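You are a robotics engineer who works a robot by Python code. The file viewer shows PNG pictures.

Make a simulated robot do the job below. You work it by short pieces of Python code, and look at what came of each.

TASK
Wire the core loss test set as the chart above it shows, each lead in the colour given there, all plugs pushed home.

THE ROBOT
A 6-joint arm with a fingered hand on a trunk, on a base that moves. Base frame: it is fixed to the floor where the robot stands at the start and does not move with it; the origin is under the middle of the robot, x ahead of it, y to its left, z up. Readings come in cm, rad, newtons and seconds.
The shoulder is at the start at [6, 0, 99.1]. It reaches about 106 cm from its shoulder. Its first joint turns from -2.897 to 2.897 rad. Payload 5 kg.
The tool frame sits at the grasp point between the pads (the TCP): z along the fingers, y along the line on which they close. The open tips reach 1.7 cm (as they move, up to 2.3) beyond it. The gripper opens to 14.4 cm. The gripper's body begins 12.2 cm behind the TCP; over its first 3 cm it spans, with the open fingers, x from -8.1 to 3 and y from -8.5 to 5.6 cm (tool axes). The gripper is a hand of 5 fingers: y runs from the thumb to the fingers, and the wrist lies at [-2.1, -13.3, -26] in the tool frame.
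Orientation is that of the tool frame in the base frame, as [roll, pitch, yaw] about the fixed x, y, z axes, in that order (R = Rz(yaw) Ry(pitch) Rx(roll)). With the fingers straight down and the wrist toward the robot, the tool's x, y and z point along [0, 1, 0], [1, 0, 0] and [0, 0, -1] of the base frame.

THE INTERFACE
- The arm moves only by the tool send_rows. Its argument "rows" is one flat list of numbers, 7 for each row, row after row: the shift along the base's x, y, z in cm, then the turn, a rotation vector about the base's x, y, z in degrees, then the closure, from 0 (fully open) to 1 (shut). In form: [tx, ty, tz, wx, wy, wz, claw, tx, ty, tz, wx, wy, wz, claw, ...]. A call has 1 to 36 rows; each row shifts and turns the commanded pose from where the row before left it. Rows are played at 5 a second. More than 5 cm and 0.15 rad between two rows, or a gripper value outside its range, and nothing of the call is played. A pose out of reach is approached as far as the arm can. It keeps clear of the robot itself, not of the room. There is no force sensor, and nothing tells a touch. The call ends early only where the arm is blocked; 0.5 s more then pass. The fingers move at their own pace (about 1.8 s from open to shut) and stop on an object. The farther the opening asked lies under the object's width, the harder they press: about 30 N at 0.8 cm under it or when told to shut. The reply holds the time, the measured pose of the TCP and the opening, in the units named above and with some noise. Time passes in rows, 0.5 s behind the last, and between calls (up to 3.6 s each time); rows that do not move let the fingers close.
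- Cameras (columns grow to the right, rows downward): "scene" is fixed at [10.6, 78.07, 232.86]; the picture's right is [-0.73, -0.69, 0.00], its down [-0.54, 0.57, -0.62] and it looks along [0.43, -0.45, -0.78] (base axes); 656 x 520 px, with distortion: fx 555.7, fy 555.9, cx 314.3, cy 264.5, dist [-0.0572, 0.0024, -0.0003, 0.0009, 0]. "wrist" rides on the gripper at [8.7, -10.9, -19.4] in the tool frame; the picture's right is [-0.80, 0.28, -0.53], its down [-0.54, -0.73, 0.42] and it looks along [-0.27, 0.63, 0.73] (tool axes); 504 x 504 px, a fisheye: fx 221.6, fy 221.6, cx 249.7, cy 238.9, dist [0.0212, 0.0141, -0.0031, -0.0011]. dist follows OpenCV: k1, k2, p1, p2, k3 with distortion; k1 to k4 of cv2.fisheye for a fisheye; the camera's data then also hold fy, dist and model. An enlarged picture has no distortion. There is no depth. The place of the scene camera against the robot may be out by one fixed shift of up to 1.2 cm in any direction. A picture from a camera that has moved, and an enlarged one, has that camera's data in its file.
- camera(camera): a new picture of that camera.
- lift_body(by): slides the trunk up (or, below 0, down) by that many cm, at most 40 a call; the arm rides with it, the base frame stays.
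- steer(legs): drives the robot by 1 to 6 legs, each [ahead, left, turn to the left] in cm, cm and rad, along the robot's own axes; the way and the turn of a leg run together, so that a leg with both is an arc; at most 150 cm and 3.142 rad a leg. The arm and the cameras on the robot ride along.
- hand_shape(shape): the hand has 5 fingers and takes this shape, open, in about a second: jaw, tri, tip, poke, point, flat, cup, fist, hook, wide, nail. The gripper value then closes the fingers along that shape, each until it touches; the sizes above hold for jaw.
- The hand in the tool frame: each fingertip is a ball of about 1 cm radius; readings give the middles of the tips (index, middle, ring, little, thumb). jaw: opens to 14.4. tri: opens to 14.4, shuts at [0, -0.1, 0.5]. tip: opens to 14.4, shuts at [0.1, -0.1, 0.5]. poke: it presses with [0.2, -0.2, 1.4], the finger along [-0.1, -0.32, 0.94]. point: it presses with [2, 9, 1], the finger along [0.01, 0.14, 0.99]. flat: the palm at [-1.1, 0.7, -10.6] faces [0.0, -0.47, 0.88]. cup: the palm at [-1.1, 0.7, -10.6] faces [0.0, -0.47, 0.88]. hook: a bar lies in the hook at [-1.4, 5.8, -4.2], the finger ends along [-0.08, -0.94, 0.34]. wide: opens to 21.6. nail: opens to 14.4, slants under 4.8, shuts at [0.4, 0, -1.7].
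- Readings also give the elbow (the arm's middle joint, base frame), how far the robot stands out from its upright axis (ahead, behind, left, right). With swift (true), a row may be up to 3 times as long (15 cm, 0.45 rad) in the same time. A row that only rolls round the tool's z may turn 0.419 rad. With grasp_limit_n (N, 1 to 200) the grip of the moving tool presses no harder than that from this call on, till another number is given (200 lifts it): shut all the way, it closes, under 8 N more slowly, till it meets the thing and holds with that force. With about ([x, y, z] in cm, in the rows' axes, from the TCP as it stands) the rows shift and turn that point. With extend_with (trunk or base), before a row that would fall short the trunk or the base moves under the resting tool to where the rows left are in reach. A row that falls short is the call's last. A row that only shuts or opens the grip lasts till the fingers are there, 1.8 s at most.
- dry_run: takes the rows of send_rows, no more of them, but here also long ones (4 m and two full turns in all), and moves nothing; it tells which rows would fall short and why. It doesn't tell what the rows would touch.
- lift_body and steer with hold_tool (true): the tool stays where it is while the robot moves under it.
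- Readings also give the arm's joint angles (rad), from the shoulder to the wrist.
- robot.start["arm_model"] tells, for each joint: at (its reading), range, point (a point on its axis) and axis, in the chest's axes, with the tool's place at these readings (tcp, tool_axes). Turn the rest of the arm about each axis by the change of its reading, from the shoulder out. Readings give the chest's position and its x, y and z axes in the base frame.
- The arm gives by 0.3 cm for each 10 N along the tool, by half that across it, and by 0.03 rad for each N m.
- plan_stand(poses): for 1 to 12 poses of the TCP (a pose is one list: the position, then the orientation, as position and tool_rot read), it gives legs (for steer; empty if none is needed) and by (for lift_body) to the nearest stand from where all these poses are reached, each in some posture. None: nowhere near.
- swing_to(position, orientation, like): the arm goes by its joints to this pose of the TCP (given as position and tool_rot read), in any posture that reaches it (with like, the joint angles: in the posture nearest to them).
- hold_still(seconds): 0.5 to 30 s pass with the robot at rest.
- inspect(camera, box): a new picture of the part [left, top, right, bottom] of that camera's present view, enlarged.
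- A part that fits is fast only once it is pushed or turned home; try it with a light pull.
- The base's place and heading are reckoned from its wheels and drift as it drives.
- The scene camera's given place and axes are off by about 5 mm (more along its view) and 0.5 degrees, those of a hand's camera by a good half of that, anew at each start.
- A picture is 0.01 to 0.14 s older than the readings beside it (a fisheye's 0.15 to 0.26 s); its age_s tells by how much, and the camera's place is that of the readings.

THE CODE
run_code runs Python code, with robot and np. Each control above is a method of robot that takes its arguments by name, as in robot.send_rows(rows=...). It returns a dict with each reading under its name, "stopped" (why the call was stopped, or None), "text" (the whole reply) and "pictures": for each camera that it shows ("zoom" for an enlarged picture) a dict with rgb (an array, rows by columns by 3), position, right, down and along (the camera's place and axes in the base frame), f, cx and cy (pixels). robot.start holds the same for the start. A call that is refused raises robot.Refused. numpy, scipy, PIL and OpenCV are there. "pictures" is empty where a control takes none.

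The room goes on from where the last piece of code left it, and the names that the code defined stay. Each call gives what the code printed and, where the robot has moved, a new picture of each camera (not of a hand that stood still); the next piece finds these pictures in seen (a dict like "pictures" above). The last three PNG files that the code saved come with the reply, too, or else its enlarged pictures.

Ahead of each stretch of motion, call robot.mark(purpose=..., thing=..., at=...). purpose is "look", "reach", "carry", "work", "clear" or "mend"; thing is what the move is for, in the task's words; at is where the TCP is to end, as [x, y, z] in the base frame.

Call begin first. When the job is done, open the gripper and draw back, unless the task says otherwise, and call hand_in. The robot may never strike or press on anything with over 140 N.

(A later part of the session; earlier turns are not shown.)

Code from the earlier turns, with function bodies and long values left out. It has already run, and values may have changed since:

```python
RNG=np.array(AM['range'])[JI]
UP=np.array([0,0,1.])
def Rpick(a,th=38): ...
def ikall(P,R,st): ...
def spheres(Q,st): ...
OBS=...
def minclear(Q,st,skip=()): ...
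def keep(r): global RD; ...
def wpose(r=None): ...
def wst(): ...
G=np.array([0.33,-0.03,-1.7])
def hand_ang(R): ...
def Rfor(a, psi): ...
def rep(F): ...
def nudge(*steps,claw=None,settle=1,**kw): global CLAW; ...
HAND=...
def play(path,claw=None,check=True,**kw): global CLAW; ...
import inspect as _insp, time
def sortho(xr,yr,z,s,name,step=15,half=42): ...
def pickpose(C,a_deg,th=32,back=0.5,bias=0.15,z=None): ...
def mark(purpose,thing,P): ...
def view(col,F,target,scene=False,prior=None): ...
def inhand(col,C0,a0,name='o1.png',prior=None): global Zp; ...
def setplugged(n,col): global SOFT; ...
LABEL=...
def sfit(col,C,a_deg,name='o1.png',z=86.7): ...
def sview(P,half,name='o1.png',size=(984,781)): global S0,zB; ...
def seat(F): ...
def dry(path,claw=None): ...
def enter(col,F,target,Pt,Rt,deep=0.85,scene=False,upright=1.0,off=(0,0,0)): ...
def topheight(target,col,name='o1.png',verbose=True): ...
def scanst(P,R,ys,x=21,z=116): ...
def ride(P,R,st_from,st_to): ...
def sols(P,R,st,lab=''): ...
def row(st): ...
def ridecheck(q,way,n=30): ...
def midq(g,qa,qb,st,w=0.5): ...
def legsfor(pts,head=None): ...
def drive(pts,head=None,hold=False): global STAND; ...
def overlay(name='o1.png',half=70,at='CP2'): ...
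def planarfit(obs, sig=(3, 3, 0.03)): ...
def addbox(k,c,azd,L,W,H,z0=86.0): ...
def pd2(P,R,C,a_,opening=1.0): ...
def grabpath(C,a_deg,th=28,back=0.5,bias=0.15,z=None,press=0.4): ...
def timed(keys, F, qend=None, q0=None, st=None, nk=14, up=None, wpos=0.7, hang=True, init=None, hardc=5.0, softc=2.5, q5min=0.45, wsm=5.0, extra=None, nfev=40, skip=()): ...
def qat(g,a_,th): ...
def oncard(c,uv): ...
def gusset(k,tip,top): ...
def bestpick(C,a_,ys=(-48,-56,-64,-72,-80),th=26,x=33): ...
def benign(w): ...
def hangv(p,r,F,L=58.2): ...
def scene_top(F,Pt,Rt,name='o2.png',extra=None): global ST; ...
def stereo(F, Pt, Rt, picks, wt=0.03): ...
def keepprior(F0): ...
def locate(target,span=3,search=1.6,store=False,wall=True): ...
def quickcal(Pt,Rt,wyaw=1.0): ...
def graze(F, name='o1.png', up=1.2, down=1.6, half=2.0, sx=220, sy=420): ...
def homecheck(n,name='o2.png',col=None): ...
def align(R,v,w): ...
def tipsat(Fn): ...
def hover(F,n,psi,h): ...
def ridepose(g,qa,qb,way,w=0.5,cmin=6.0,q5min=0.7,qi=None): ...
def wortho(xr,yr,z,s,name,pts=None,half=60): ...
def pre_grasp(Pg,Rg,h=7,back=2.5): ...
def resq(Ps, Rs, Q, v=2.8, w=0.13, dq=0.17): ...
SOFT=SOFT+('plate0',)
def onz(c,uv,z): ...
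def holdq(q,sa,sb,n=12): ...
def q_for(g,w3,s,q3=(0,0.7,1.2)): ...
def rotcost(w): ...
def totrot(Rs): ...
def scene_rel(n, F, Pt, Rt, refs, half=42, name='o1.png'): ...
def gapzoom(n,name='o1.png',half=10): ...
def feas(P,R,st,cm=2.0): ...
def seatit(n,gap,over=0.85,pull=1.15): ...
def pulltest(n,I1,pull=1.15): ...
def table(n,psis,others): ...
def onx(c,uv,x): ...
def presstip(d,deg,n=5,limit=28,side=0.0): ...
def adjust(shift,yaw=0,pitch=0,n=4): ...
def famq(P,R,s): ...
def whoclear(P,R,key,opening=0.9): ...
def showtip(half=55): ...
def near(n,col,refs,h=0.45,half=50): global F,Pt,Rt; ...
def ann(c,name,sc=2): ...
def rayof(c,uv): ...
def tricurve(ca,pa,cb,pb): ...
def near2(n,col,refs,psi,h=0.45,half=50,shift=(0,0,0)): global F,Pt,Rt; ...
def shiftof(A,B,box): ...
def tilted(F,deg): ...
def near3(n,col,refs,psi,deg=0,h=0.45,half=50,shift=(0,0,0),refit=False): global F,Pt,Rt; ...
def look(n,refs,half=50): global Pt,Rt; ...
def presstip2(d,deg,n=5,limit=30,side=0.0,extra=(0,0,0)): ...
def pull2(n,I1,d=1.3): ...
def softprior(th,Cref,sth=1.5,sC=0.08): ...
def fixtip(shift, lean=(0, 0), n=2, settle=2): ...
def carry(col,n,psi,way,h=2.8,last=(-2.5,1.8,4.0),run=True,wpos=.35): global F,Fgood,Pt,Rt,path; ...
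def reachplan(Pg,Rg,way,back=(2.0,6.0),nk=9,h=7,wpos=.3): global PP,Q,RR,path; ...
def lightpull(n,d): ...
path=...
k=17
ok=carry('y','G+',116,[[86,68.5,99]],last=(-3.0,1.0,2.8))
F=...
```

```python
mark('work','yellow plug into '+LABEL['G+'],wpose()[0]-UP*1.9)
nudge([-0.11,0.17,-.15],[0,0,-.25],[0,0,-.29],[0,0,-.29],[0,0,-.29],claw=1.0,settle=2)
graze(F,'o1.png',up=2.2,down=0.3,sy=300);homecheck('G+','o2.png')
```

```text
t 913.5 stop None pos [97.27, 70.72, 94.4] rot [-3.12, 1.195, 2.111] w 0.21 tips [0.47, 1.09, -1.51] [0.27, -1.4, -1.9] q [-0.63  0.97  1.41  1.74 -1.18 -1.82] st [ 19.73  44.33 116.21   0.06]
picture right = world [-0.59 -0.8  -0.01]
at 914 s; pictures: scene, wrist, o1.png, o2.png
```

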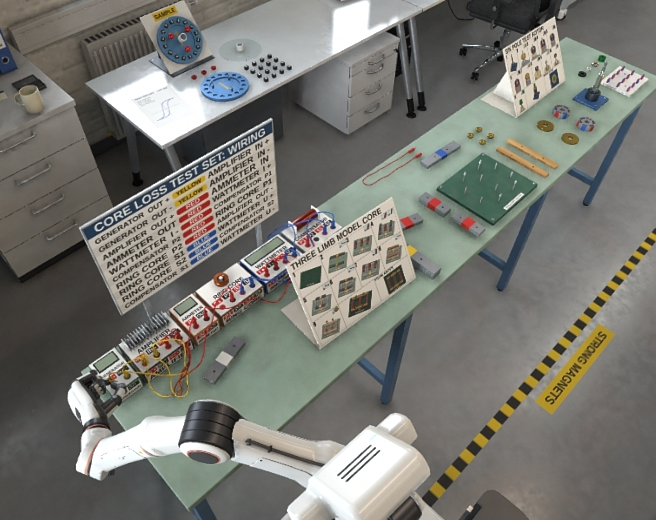

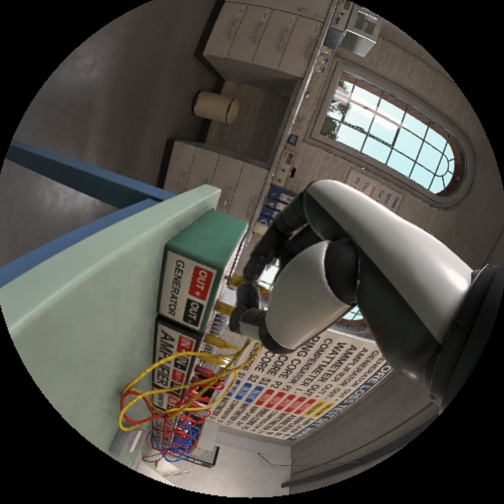

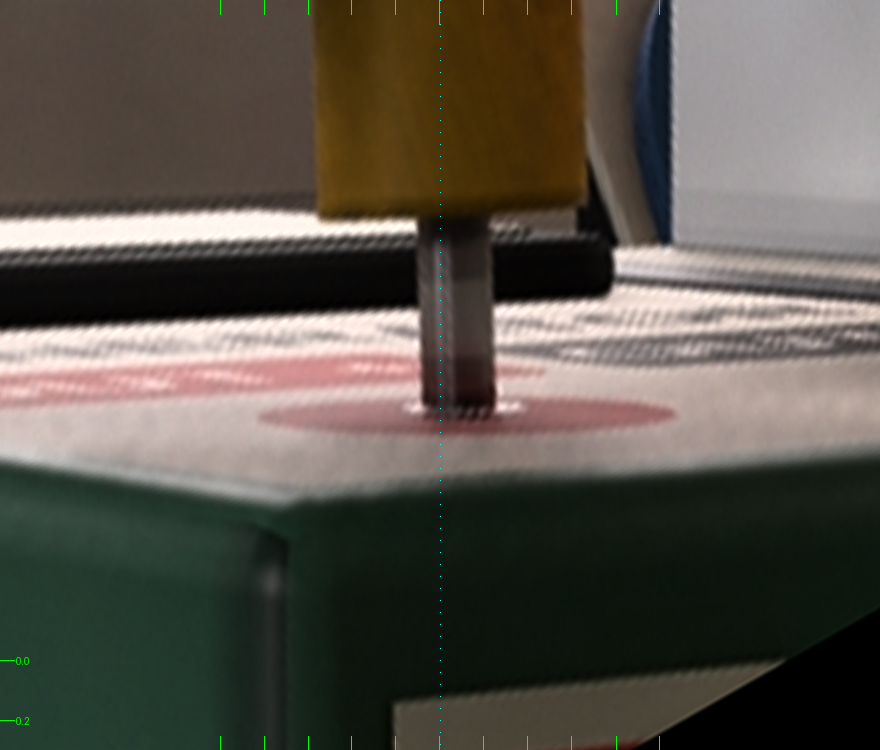

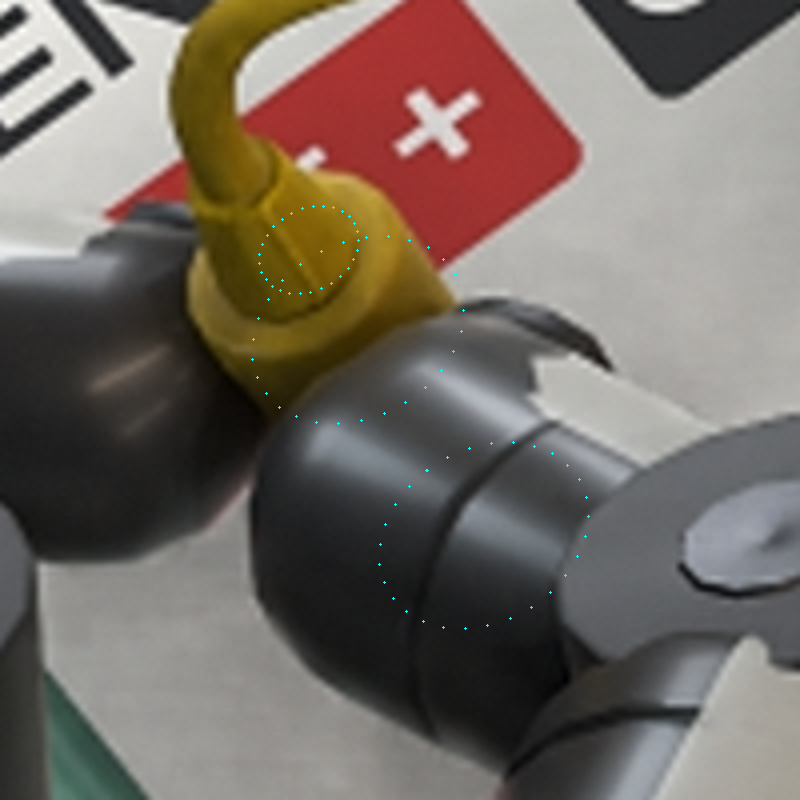

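```python
presstip2(0.65+1.05,0.01,side=-0.08,extra=(-0.15,-0.08,0))
I1=homecheck('G+','o2.png');gapzoom('G+','o1.png');gapzoom('G-','o3.png')
```

```text
t 915.0 stop None pos [97.22, 70.72, 93.55] rot [-3.139, 1.2, 2.094] w 0.03 tips [0.5, 0.96, -1.45] [0.14, -1.3, -1.76] q [-0.63  0.99  1.4   1.73 -1.19 -1.79] st [ 19.72  44.16 116.12   0.06]
camera over panel 0.41
camera over panel 0.41
at 915 s; pictures: scene, wrist, o2.png, o1.png, o3.png
```

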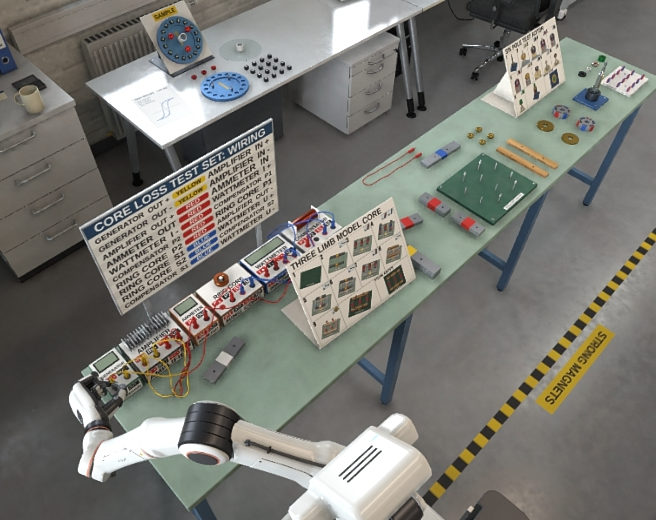

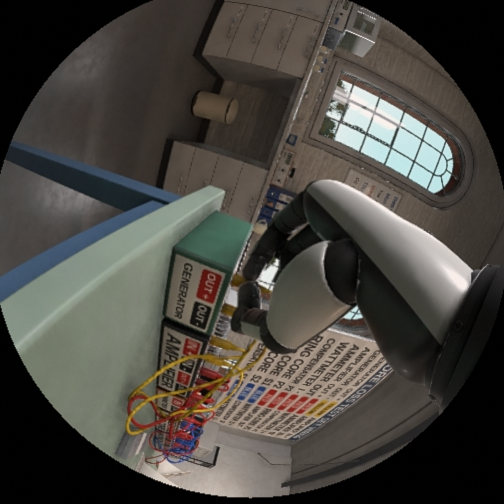

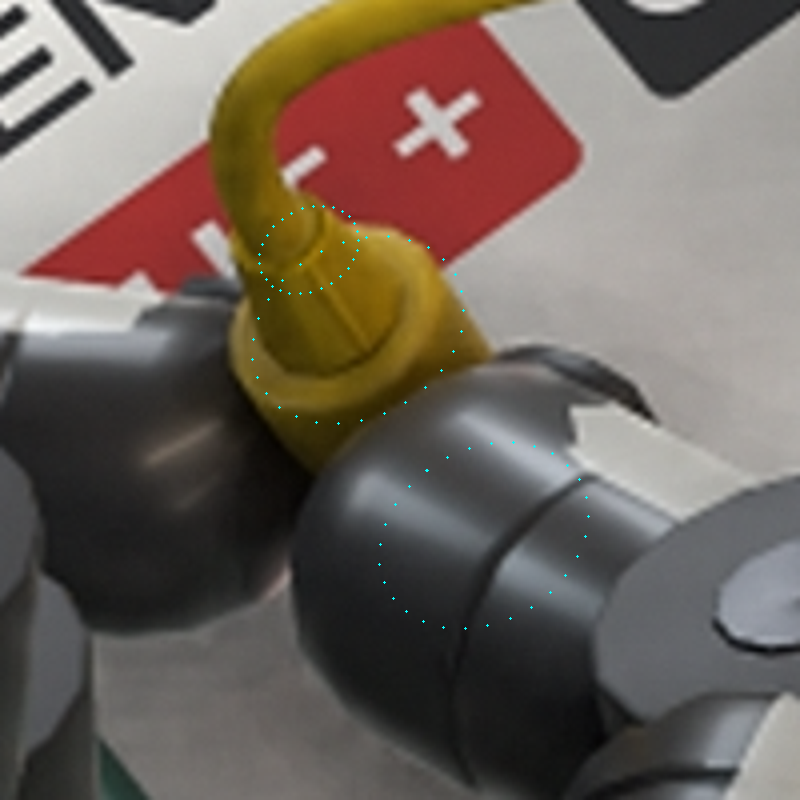

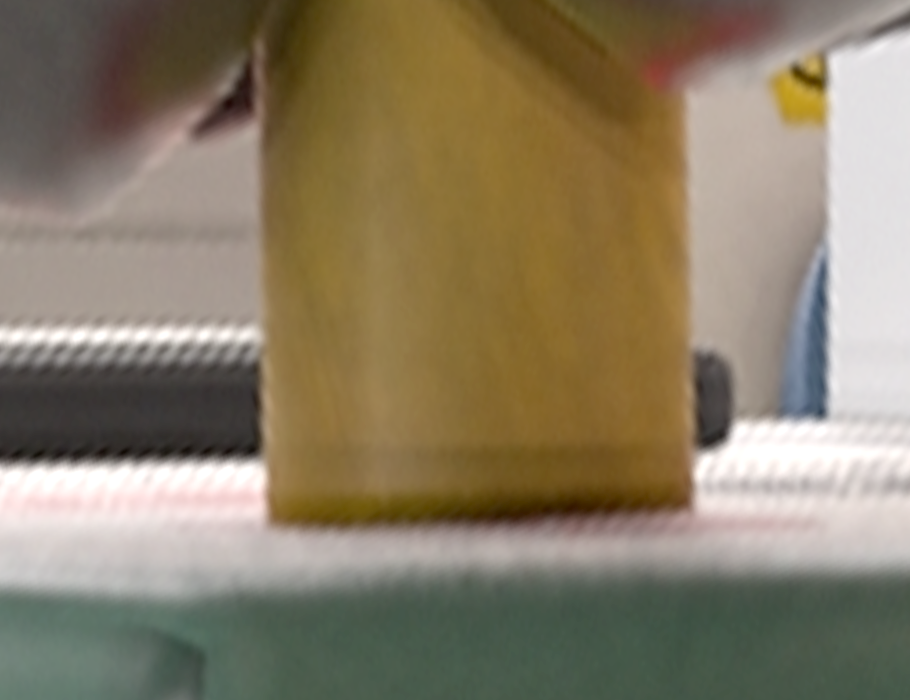

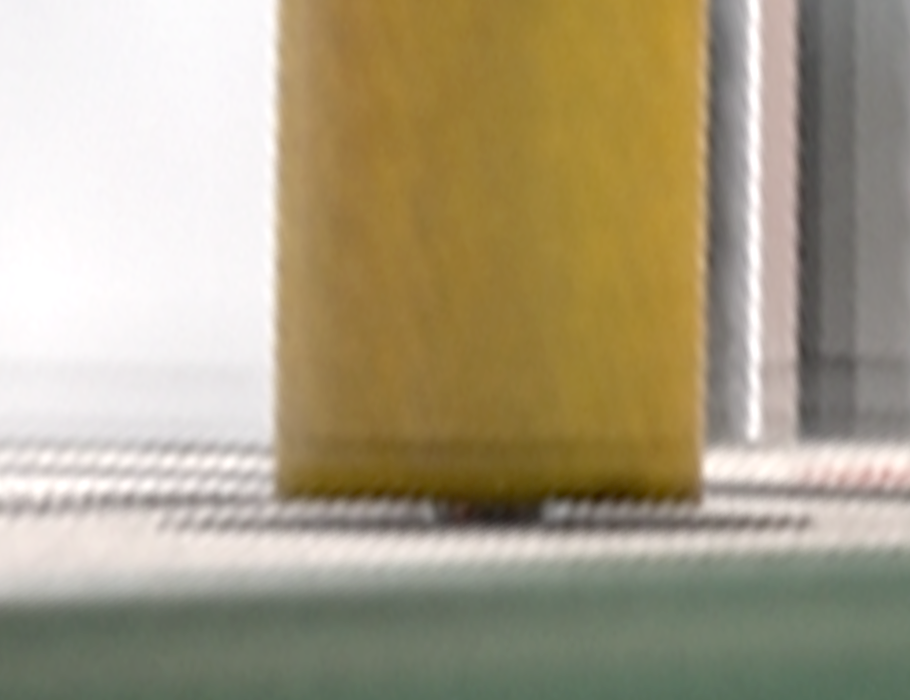

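```python
lightpull('G+',1.25)
sview(np.array([100,-68,86]),60,'o2.png')
sortho((72,116),(-100,-30),86.3,14,'o3.png')
```

```text
t 915.9 stop None pos [97.18, 70.61, 93.53] rot [-3.123, 1.194, 2.109] w 0.0 tips [0.7, 1.04, -1.48] [0.32, -1.42, -1.65] q [-0.63  0.98  1.41  1.73 -1.18 -1.8 ] st [ 20.06  44.32 116.1    0.06]
rose -0.02
camera over panel 0.57
at 916 s; pictures: scene, wrist, o1.png, o2.png, o3.png
```

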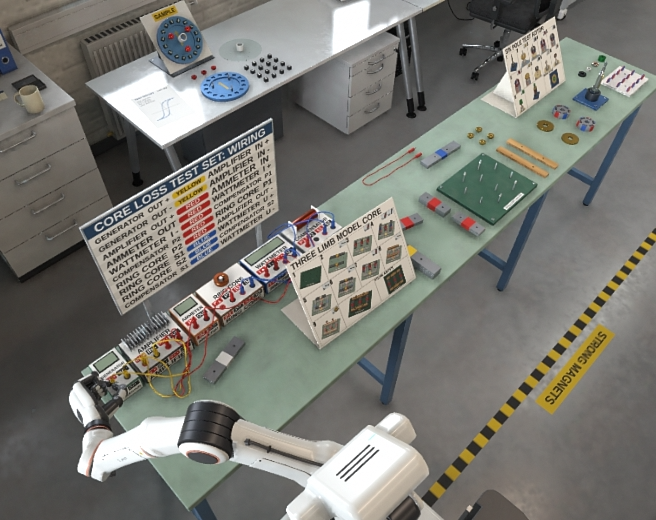

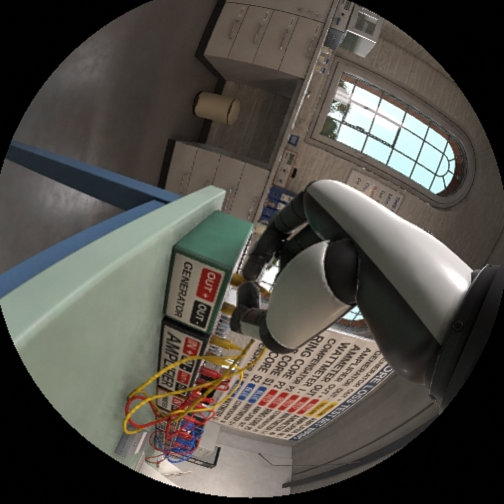

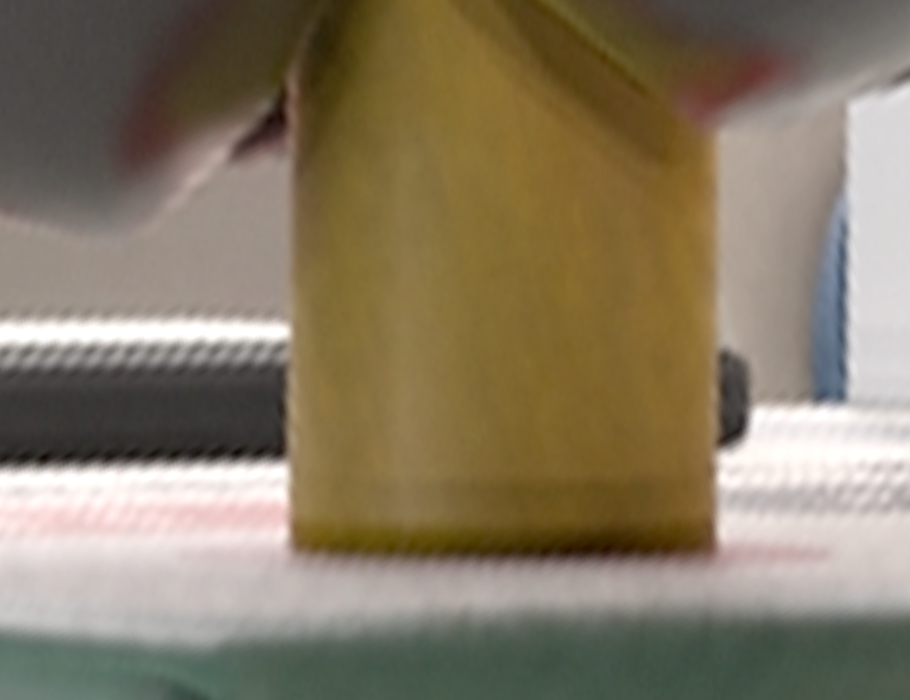

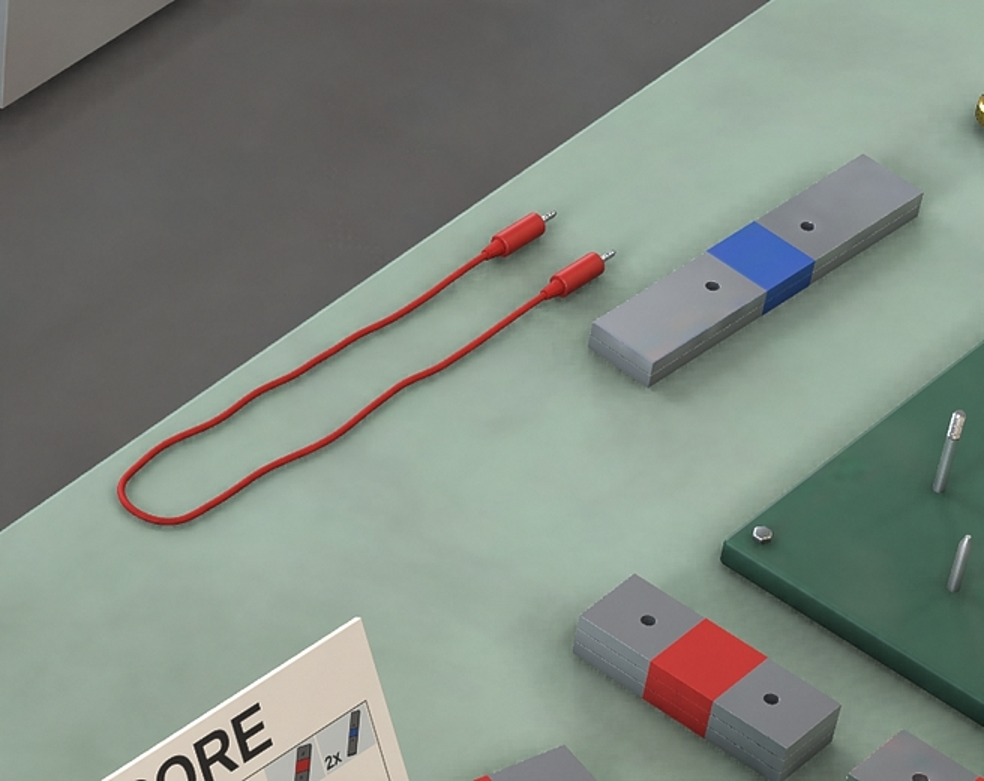

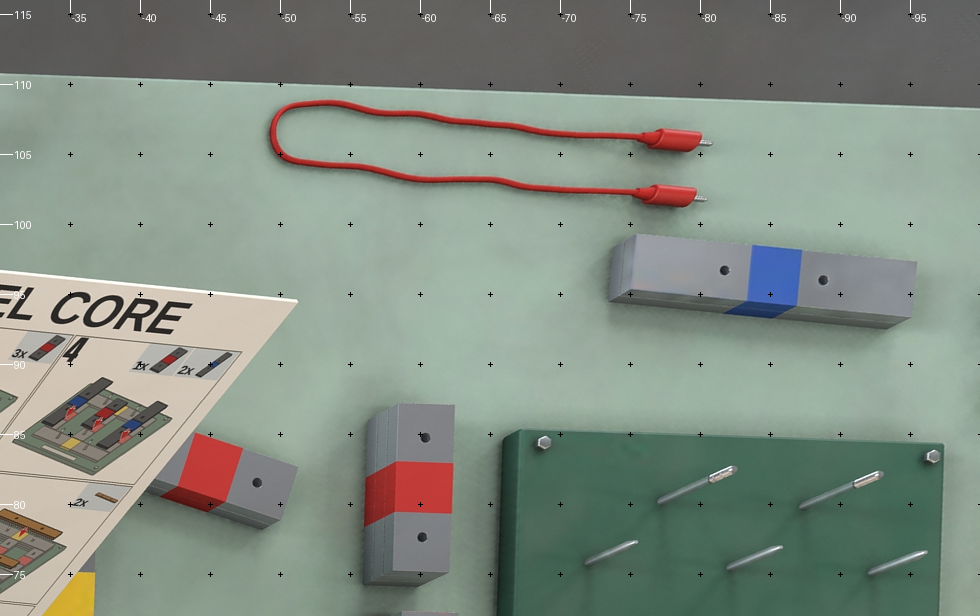

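```python
setplugged('G+','y')
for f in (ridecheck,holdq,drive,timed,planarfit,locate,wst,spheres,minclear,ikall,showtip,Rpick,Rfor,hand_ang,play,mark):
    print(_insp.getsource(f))
print({k:(np.round(v[0],1).tolist(),np.round(v[1],2).tolist(),np.round(v[2],1).tolist()) for k,v in OBS.items() if not k.startswith('p') or k.startswith('pl')})
print(SOFT,RNG)
```

```text
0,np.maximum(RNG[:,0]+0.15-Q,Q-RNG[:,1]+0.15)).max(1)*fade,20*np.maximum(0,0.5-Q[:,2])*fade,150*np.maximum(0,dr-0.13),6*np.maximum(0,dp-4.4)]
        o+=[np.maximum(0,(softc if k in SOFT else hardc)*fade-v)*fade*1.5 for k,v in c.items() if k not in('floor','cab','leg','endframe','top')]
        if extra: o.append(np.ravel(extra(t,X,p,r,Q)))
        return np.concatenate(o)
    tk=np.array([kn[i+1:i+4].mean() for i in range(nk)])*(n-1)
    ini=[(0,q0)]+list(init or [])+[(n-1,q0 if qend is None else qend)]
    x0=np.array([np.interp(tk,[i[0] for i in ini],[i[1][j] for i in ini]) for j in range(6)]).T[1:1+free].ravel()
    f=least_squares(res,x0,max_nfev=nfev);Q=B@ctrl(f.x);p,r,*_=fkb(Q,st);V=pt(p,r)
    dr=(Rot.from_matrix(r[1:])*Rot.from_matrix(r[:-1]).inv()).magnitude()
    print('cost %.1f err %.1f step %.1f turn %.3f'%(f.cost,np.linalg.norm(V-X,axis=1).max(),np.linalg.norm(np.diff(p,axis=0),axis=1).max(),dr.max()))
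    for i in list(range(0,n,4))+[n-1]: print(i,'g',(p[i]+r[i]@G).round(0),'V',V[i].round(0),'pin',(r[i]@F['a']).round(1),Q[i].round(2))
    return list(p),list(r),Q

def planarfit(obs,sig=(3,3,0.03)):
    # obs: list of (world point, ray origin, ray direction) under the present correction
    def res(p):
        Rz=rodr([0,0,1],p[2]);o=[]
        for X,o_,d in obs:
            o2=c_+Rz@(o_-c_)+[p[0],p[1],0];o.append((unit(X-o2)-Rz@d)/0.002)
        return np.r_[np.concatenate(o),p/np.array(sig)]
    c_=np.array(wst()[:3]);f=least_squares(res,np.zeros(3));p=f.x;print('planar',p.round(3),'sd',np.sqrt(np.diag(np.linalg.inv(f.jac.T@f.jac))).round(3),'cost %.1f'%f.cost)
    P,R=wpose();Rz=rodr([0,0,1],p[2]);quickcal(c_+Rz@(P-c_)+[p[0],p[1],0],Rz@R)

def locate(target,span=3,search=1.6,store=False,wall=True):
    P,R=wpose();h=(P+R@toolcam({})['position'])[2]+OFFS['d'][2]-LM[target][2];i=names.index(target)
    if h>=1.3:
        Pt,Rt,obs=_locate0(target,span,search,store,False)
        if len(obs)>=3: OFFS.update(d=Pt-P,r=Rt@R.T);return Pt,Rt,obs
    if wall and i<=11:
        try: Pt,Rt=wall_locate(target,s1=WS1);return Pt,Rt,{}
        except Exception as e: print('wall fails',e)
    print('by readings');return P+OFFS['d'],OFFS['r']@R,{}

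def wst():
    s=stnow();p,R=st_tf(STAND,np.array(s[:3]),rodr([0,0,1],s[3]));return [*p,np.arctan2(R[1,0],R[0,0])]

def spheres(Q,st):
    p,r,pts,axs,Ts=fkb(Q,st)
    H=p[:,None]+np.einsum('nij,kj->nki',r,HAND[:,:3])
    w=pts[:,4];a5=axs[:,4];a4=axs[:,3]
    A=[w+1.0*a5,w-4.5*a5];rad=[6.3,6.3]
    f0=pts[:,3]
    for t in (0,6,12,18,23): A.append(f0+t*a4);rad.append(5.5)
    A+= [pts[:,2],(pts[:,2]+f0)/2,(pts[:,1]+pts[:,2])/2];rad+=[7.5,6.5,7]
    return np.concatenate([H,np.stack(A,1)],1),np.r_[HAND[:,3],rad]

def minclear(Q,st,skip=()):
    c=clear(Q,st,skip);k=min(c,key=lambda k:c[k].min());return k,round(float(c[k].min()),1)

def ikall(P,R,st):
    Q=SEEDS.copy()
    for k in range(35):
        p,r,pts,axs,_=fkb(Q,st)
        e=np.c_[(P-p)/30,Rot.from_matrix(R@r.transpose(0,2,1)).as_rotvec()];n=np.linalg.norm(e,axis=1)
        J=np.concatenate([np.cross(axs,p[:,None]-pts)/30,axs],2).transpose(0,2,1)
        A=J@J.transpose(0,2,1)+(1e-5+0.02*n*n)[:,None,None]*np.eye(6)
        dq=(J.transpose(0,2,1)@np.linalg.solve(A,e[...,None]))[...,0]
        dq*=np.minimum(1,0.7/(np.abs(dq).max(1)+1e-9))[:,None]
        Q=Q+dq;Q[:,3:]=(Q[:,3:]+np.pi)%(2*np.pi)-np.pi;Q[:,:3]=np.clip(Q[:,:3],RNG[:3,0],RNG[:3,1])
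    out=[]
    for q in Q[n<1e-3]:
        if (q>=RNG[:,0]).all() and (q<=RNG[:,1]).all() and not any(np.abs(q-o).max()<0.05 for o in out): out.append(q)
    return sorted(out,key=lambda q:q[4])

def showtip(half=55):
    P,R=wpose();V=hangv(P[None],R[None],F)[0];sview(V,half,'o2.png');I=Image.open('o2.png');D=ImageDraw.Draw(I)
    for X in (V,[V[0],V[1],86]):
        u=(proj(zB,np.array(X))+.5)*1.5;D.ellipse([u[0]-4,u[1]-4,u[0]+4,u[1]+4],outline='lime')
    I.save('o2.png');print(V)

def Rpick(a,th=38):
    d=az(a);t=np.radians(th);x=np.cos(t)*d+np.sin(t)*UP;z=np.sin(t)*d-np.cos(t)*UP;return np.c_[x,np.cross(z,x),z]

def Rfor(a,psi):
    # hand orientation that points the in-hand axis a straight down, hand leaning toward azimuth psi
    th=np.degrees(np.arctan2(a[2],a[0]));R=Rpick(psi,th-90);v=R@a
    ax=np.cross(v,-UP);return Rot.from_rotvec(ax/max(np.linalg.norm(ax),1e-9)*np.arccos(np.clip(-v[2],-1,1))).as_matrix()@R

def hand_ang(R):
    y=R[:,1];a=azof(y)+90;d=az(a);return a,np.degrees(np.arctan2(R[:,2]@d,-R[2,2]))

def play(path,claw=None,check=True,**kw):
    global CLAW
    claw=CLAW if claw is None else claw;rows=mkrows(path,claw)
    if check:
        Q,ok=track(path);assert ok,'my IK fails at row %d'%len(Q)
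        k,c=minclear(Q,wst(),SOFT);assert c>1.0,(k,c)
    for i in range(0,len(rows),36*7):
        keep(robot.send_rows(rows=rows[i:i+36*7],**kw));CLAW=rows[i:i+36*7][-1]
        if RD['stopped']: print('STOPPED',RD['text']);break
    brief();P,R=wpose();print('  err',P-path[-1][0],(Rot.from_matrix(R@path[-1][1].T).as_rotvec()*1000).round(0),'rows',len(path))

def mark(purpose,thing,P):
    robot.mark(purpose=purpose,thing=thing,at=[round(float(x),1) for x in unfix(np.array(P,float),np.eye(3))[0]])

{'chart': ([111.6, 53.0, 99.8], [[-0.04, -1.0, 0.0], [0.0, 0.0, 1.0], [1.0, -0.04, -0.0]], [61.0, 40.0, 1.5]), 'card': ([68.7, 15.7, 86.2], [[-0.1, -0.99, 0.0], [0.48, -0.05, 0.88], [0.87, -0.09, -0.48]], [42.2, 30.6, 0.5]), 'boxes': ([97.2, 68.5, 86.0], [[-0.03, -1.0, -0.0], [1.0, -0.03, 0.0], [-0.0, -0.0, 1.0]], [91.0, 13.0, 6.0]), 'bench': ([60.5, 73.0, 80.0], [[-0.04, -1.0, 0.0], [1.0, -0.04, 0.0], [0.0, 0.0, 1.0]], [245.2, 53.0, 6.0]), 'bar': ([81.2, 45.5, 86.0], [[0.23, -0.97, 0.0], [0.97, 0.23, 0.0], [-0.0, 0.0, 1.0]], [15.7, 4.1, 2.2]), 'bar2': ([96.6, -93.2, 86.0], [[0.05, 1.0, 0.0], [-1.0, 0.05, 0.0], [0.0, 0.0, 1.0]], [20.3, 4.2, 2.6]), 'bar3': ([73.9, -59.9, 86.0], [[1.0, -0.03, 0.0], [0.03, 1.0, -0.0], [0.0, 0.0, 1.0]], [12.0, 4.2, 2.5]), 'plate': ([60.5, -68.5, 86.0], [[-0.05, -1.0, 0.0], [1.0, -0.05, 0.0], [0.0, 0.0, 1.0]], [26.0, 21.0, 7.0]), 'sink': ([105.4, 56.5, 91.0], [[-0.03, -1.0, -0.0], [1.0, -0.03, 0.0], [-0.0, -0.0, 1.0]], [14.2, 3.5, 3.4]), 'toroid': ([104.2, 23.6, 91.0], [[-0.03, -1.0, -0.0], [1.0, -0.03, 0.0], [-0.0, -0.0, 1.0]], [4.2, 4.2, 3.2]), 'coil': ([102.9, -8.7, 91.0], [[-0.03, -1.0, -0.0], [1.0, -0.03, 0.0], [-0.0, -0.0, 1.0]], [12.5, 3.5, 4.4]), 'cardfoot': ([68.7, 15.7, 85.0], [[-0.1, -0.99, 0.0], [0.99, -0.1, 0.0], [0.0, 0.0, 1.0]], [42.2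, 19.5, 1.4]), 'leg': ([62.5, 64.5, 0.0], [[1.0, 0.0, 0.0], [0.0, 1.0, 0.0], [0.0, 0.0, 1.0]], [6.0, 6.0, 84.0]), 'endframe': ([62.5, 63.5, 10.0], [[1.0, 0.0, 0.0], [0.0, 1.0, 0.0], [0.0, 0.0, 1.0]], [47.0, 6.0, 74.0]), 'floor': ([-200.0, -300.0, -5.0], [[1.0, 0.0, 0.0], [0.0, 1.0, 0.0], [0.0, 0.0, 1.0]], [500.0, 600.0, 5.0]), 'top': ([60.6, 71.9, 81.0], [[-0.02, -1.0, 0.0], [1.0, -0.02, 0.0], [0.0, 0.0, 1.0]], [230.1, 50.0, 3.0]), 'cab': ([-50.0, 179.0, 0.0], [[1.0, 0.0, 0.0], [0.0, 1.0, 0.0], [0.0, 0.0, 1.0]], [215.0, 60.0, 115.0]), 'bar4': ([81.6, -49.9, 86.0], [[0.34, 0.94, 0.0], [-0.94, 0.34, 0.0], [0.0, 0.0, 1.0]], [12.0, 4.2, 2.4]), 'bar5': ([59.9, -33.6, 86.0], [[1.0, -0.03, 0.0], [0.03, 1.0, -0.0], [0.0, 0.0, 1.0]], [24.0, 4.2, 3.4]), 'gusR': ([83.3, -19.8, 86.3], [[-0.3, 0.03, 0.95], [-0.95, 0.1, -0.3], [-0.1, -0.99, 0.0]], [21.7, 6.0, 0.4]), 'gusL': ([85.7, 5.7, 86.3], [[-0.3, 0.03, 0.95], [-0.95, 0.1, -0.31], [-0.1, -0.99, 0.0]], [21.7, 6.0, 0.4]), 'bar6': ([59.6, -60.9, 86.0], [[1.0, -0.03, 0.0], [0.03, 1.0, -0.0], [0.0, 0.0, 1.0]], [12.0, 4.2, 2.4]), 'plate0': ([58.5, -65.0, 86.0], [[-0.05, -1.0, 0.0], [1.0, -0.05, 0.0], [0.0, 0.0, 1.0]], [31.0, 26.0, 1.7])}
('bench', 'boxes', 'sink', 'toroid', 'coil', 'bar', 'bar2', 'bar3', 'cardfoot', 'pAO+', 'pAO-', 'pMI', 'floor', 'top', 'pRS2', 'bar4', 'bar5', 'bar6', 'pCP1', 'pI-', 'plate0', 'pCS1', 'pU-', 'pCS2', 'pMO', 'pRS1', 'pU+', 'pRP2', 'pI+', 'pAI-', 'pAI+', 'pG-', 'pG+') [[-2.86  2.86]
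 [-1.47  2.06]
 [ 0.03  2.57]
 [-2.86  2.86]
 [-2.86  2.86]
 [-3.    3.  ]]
at 916 s; pictures: none, as the robot has not moved
```

```python
import types
fs=[k for k,v in globals().items() if isinstance(v,types.FunctionType)]
print(len(fs)); print(' '.join(fs))
r=robot.camera(camera='scene')
from PIL import Image
Image.fromarray(r['pictures']['scene']['rgb']).resize((1312,1040),Image.LANCZOS).save('s.png')
```

```text
229
least_squares ray proj onz tri zoom projv ortho zoomw scene_ortho rodr fk_all ik sigma overlay az Rpick Rins fkb ikall spheres box clear minclear margin keep pose qnow stnow brief cam zat patch map_coordinates gaussian_filter camR find_sock add_view colness unit sil edges fit_plug draw_fit flat azof q7 eul st_tf view_pose bundle fix rowL to_tool unfix wpose wst prof resample mkrows track play line showtips wall toolcam sph_outline crop_tip wcam sock_obs pnp tcp_by_sockets crop_w inhand smooth bez hand_ang arc review Rfor sil2 isplug edges2 fit2 draw2 rep strip ticks f handprior pri add_obs locate aim rowframe wallpt wallimg setpose wallmatch wall_locate nudge check showstrip scene_top loose refit look depth rowbox handclear inspose sortho benchfit pickpose jpath jreview mark swing measure grab shut splprep splev tricurve hoverpose bestarc drawbox view press handS worst drawhand setplugged release retreat plan_out approach enter gapview tug inspose2 Fth plugclear sfit backoff letgo go tool_onbench posq fkpath from_now dry planeof posq2 evalq sview pickable fitpath showpath simhold hangpt plugdist fromdraw seat ex topheight scanst bestpick ride sols row ridecheck midq legsfor drive quickcal planarfit addbox pd2 grabpath hangv timed qat oncard gusset benign stereo keepprior _locate0 _quickcal0 graze homecheck align tipsat ridepose hover wortho pre_grasp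 resq holdq q_for rotcost totrot scene_rel gapzoom feas seatit pulltest table onx presstip adjust famq whoclear showtip near ann rayof near2 shiftof tilted near3 presstip2 pull2 softprior fixtip carry reachplan lightpull
at 916 s; pictures: s.png
```

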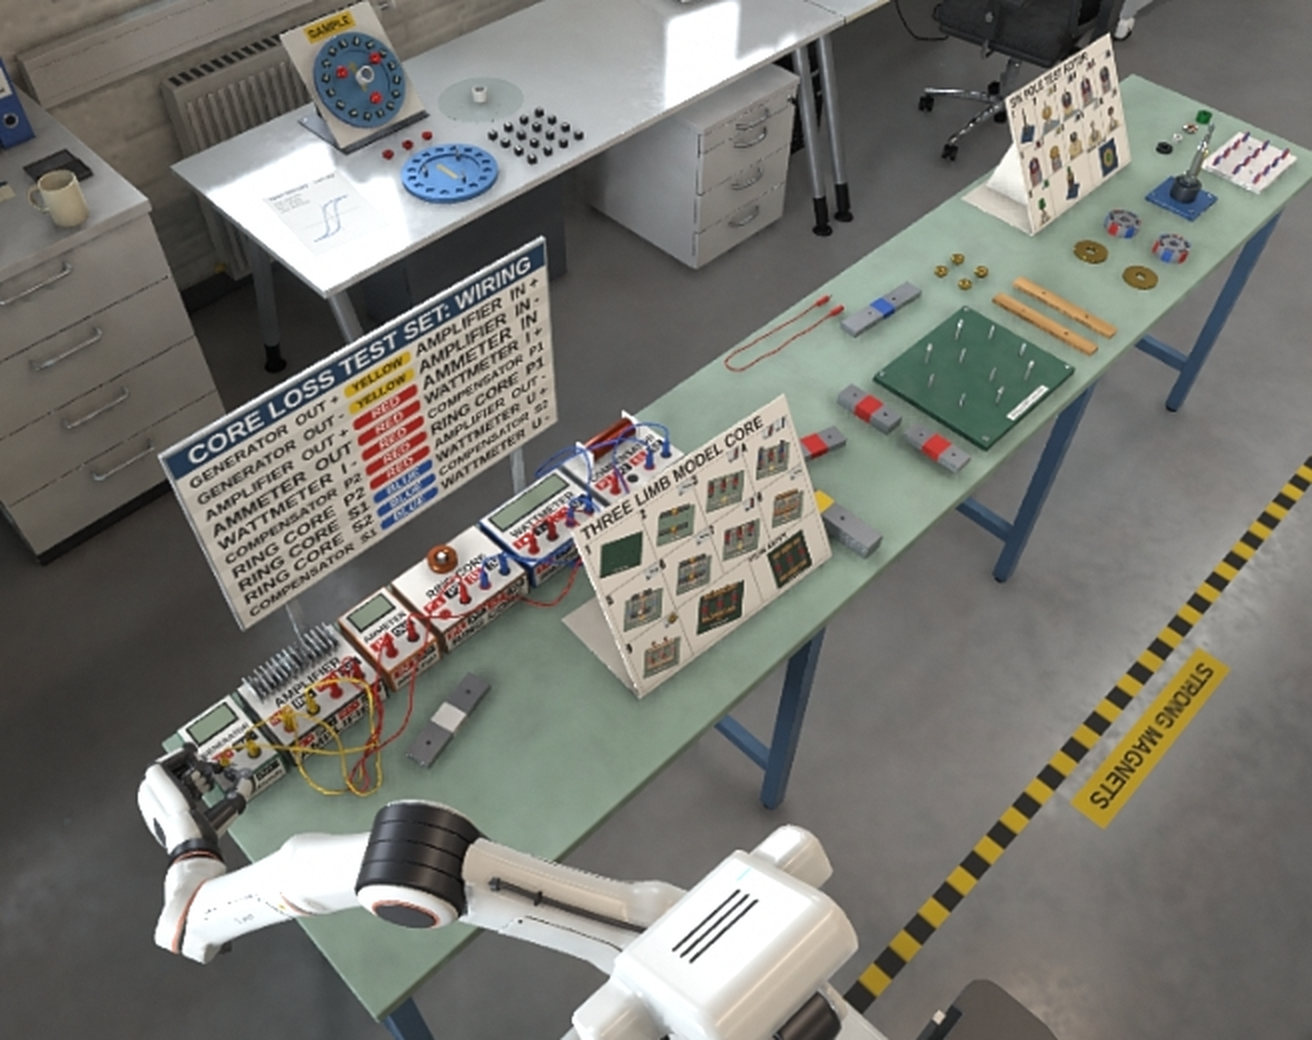

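```python
for k,(o,E,L) in OBS.items(): print(k,np.round(o,1),np.round(E[0],2),np.round(L,1))
print(SOFT,G,RNG); print(HAND.round(1).tolist())
sortho((60,115),(-105,-15),86.3,12,'o1.png')
```

```text
chart [111.6  53.   99.8] [-0.04 -1.    0.  ] [61.  40.   1.5]
card [68.7 15.7 86.2] [-0.1  -0.99  0.  ] [42.2 30.6  0.5]
boxes [97.2 68.5 86. ] [-0.03 -1.   -0.  ] [91. 13.  6.]
bench [60.5 73.  80. ] [-0.04 -1.    0.  ] [245.2  53.    6. ]
bar [81.2 45.5 86. ] [ 0.23 -0.97  0.  ] [15.7  4.1  2.2]
bar2 [ 96.6 -93.2  86. ] [0.05 1.   0.  ] [20.3  4.2  2.6]
bar3 [ 73.9 -59.9  86. ] [ 1.   -0.03  0.  ] [12.   4.2  2.5]
plate [ 60.5 -68.5  86. ] [-0.05 -1.    0.  ] [26. 21.  7.]
sink [105.4  56.5  91. ] [-0.03 -1.   -0.  ] [14.2  3.5  3.4]
toroid [104.2  23.6  91. ] [-0.03 -1.   -0.  ] [4.2 4.2 3.2]
coil [102.9  -8.7  91. ] [-0.03 -1.   -0.  ] [12.5  3.5  4.4]
cardfoot [68.7 15.7 85. ] [-0.1  -0.99  0.  ] [42.2 19.5  1.4]
pAO+ [98.4 47.3 92. ] [1. 0. 0.] [1.2 1.2 6. ]
pAO- [98.3 43.3 92. ] [1. 0. 0.] [1.2 1.2 6. ]
pMI [98.1 37.2 92. ] [1. 0. 0.] [1.2 1.2 6. ]
leg [62.5 64.5  0. ] [1. 0. 0.] [ 6.  6. 84.]
endframe [62.5 63.5 10. ] [1. 0. 0.] [47.  6. 74.]
floor [-200. -300.   -5.] [1. 0. 0.] [500. 600.   5.]
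top [60.6 71.9 81. ] [-0.02 -1.    0.  ] [230.1  50.    3. ]
cab [-50. 179.   0.] [1. 0. 0.] [215.  60. 115.]
pRS2 [97.2 15.1 92. ] [1. 0. 0.] [1.2 1.2 6. ]
bar4 [ 81.6 -49.9  86. ] [0.34 0.94 0.  ] [12.   4.2  2.4]
bar5 [ 59.9 -33.6  86. ] [ 1.   -0.03  0.  ] [24.   4.2  3.4]
gusR [ 83.3 -19.8  86.3] [-0.3   0.03  0.95] [21.7  6.   0.4]
gusL [85.7  5.7 86.3] [-0.3   0.03  0.95] [21.7  6.   0.4]
bar6 [ 59.6 -60.9  86. ] [ 1.   -0.03  0.  ] [12.   4.2  2.4]
pCP1 [96.4 -9.  92. ] [1. 0. 0.] [1.2 1.2 6. ]
pI- [96.9  5.1 92. ] [1. 0. 0.] [1.2 1.2 6. ]
plate0 [ 58.5 -65.   86. ] [-0.05 -1.    0.  ] [31.  26.   1.7]
pCS1 [ 96.1 -17.   92. ] [1. 0. 0.] [1.2 1.2 6. ]
pU- [96.6 -2.9 92. ] [1. 0. 0.] [1.2 1.2 6. ]
pCS2 [ 96. -21.  92.] [1. 0. 0.] [1.2 1.2 6. ]
pMO [97.9 33.2 92. ] [1. 0. 0.] [1.2 1.2 6. ]
pRS1 [97.4 19.1 92. ] [1. 0. 0.] [1.2 1.2 6. ]
pU+ [96.7  1.1 92. ] [1. 0. 0.] [1.2 1.2 6. ]
pRP2 [97.5 23.1 92. ] [1. 0. 0.] [1.2 1.2 6. ]
pI+ [97.   9.1 92. ] [1. 0. 0.] [1.2 1.2 6. ]
pAI- [98.5 51.3 92. ] [1. 0. 0.] [1.2 1.2 6. ]
pAI+ [98.7 55.3 92. ] [1. 0. 0.] [1.2 1.2 6. ]
pG- [98.9 61.4 92. ] [1. 0. 0.] [1.2 1.2 6. ]
pG+ [99.  65.4 92. ] [1. 0. 0.] [1.2 1.2 6. ]
('bench', 'boxes', 'sink', 'toroid', 'coil', 'bar', 'bar2', 'bar3', 'cardfoot', 'pAO+', 'pAO-', 'pMI', 'floor', 'top', 'pRS2', 'bar4', 'bar5', 'bar6', 'pCP1', 'pI-', 'plate0', 'pCS1', 'pU-', 'pCS2', 'pMO', 'pRS1', 'pU+', 'pRP2', 'pI+', 'pAI-', 'pAI+', 'pG-', 'pG+') [ 0.33 -0.03 -1.7 ] [[-2.86  2.86]
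 [-1.47  2.06]
 [ 0.03  2.57]
 [-2.86  2.86]
 [-2.86  2.86]
 [-3.    3.  ]]
[[0.5, 1.2, -1.6, 1.0], [0.4, 2.9, -2.9, 1.4], [0.6, 4.2, -4.0, 1.1], [0.7, 5.3, -5.2, 1.4], [0.8, 4.7, -7.3, 1.2], [0.9, 4.0, -9.5, 1.6], [0.3, -1.4, -1.8, 1.1], [0.1, -3.0, -2.2, 1.2], [-0.2, -4.5, -2.6, 1.6], [0.0, -5.3, -4.8, 1.3], [0.3, -6.0, -7.0, 1.6], [0.7, -4.9, -11.0, 2.3], [0.7, -3.6, -14.3, 2.3], [-1.4, 0.4, -5.0, 1.4], [-1.5, 4.2, -4.7, 1.4], [-3.7, 0.2, -5.9, 1.4], [-3.8, 3.6, -5.5, 1.4], [-5.6, -0.2, -6.9, 1.2], [-5.9, 1.5, -6.0, 1.2], [-2.0, 3.8, -9.5, 2.0], [-5.8, 2.5, -10.5, 2.2], [-5.2, -1.0, -13.5, 2.8], [0.0, 0.5, -13.0, 2.7], [-2.1, -3.5, -16.0, 4.2], [-2.1, -7.0, -18.0, 4.4], [-2.1, -9.5, -21.0, 4.4], [8.9, -11.5, -20.2, 2.0], [5.0, -10.0, -20.0, 1.3]]
at 916 s; pictures: o1.png
```

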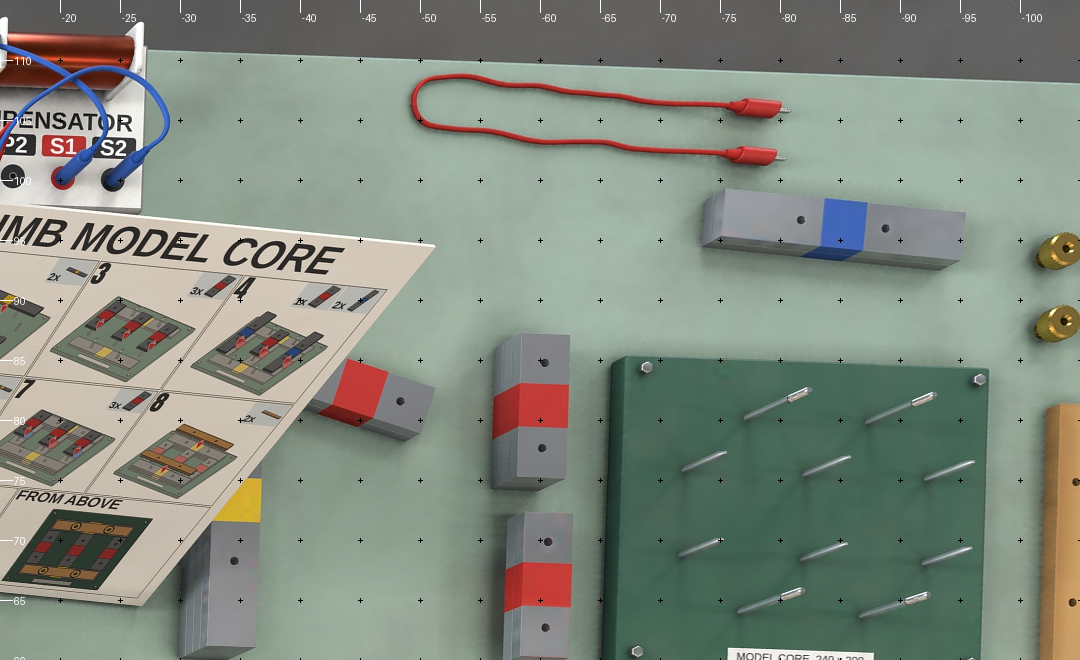

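```python
Fa=sfit('r',(105.8,-77.8),-95,'o1.png',z=86.6);Fb=sfit('r',(101.8,-77.4),-95,'o2.png',z=86.6)
print(wst(),{k:RD[k] for k in RD if k not in('text','pictures')})
import time;t0=time.time()
res_=[]
for a_ in (235,242,250,265):
  for th in (24,32,40):
    P,R=pickpose(Fb['C'],a_,th,0.6,0.1)
    for y in (-45,-62,-77,-85):
      for z in (95,105,116):
        st=[34,y,z,0.0]
        for q in ikall(P,R,st):
            k,c=minclear(q[None],st,SOFT);m=min((q-RNG[:,0]).min(),(RNG[:,1]-q).min())
            res_.append((a_,th,y,z,q.round(2).tolist(),k,c,round(m,2)))
print(time.time()-t0,len(res_))
for r_ in sorted(res_,key=lambda r:-min(r[6]/10,r[7]))[:25]: print(r_)
```

```text
r [105.79 -77.81  86.6 ] az -95.3 [62] [0.26]
r [101.84 -77.44  86.6 ] az -95.4 [62] [0.23]
[np.float64(21.436516825118076), np.float64(43.731076205606996), np.float64(116.00877613251362), np.float64(-0.0064499608181773325)] {'stopped': None, 't': 915.9, 'position': [97.18, 70.61, 93.53], 'tool_rot': [-3.123, 1.194, 2.109], 'gripper_width': 0.0, 'shape': 'nail', 'fingertips': [[0.7, 1.04, -1.48], [-1.14, -0.33, -8.27], [-3.45, -0.57, -9.31], [-5.23, -0.82, -10.06], [0.32, -1.42, -1.65]], 'joint angles': [-0.634, 0.976, 0.0, 1.414, 1.733, -1.183, -1.801], 'elbow': [49.87, 64.38, 132.92], "joints allow a turn about the tool's z of": [1.396, -0.698], 'trunk travel left (down, up)': [-57.1, 1.9], 'robot x, y, heading': [20.18, 44.1, 0.056], 'stands out': [83.3, 31.9, 44.0, 31.9], 'chest position': [20.06, 44.32, 116.1], 'chest axes': [[0.9983, 0.0582, -0.002], [-0.0582, 0.9983, -0.0018], [0.0018, 0.0019, 1.0]]}
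8.612432956695557 0
at 916 s; pictures: o1.png, o2.png
```

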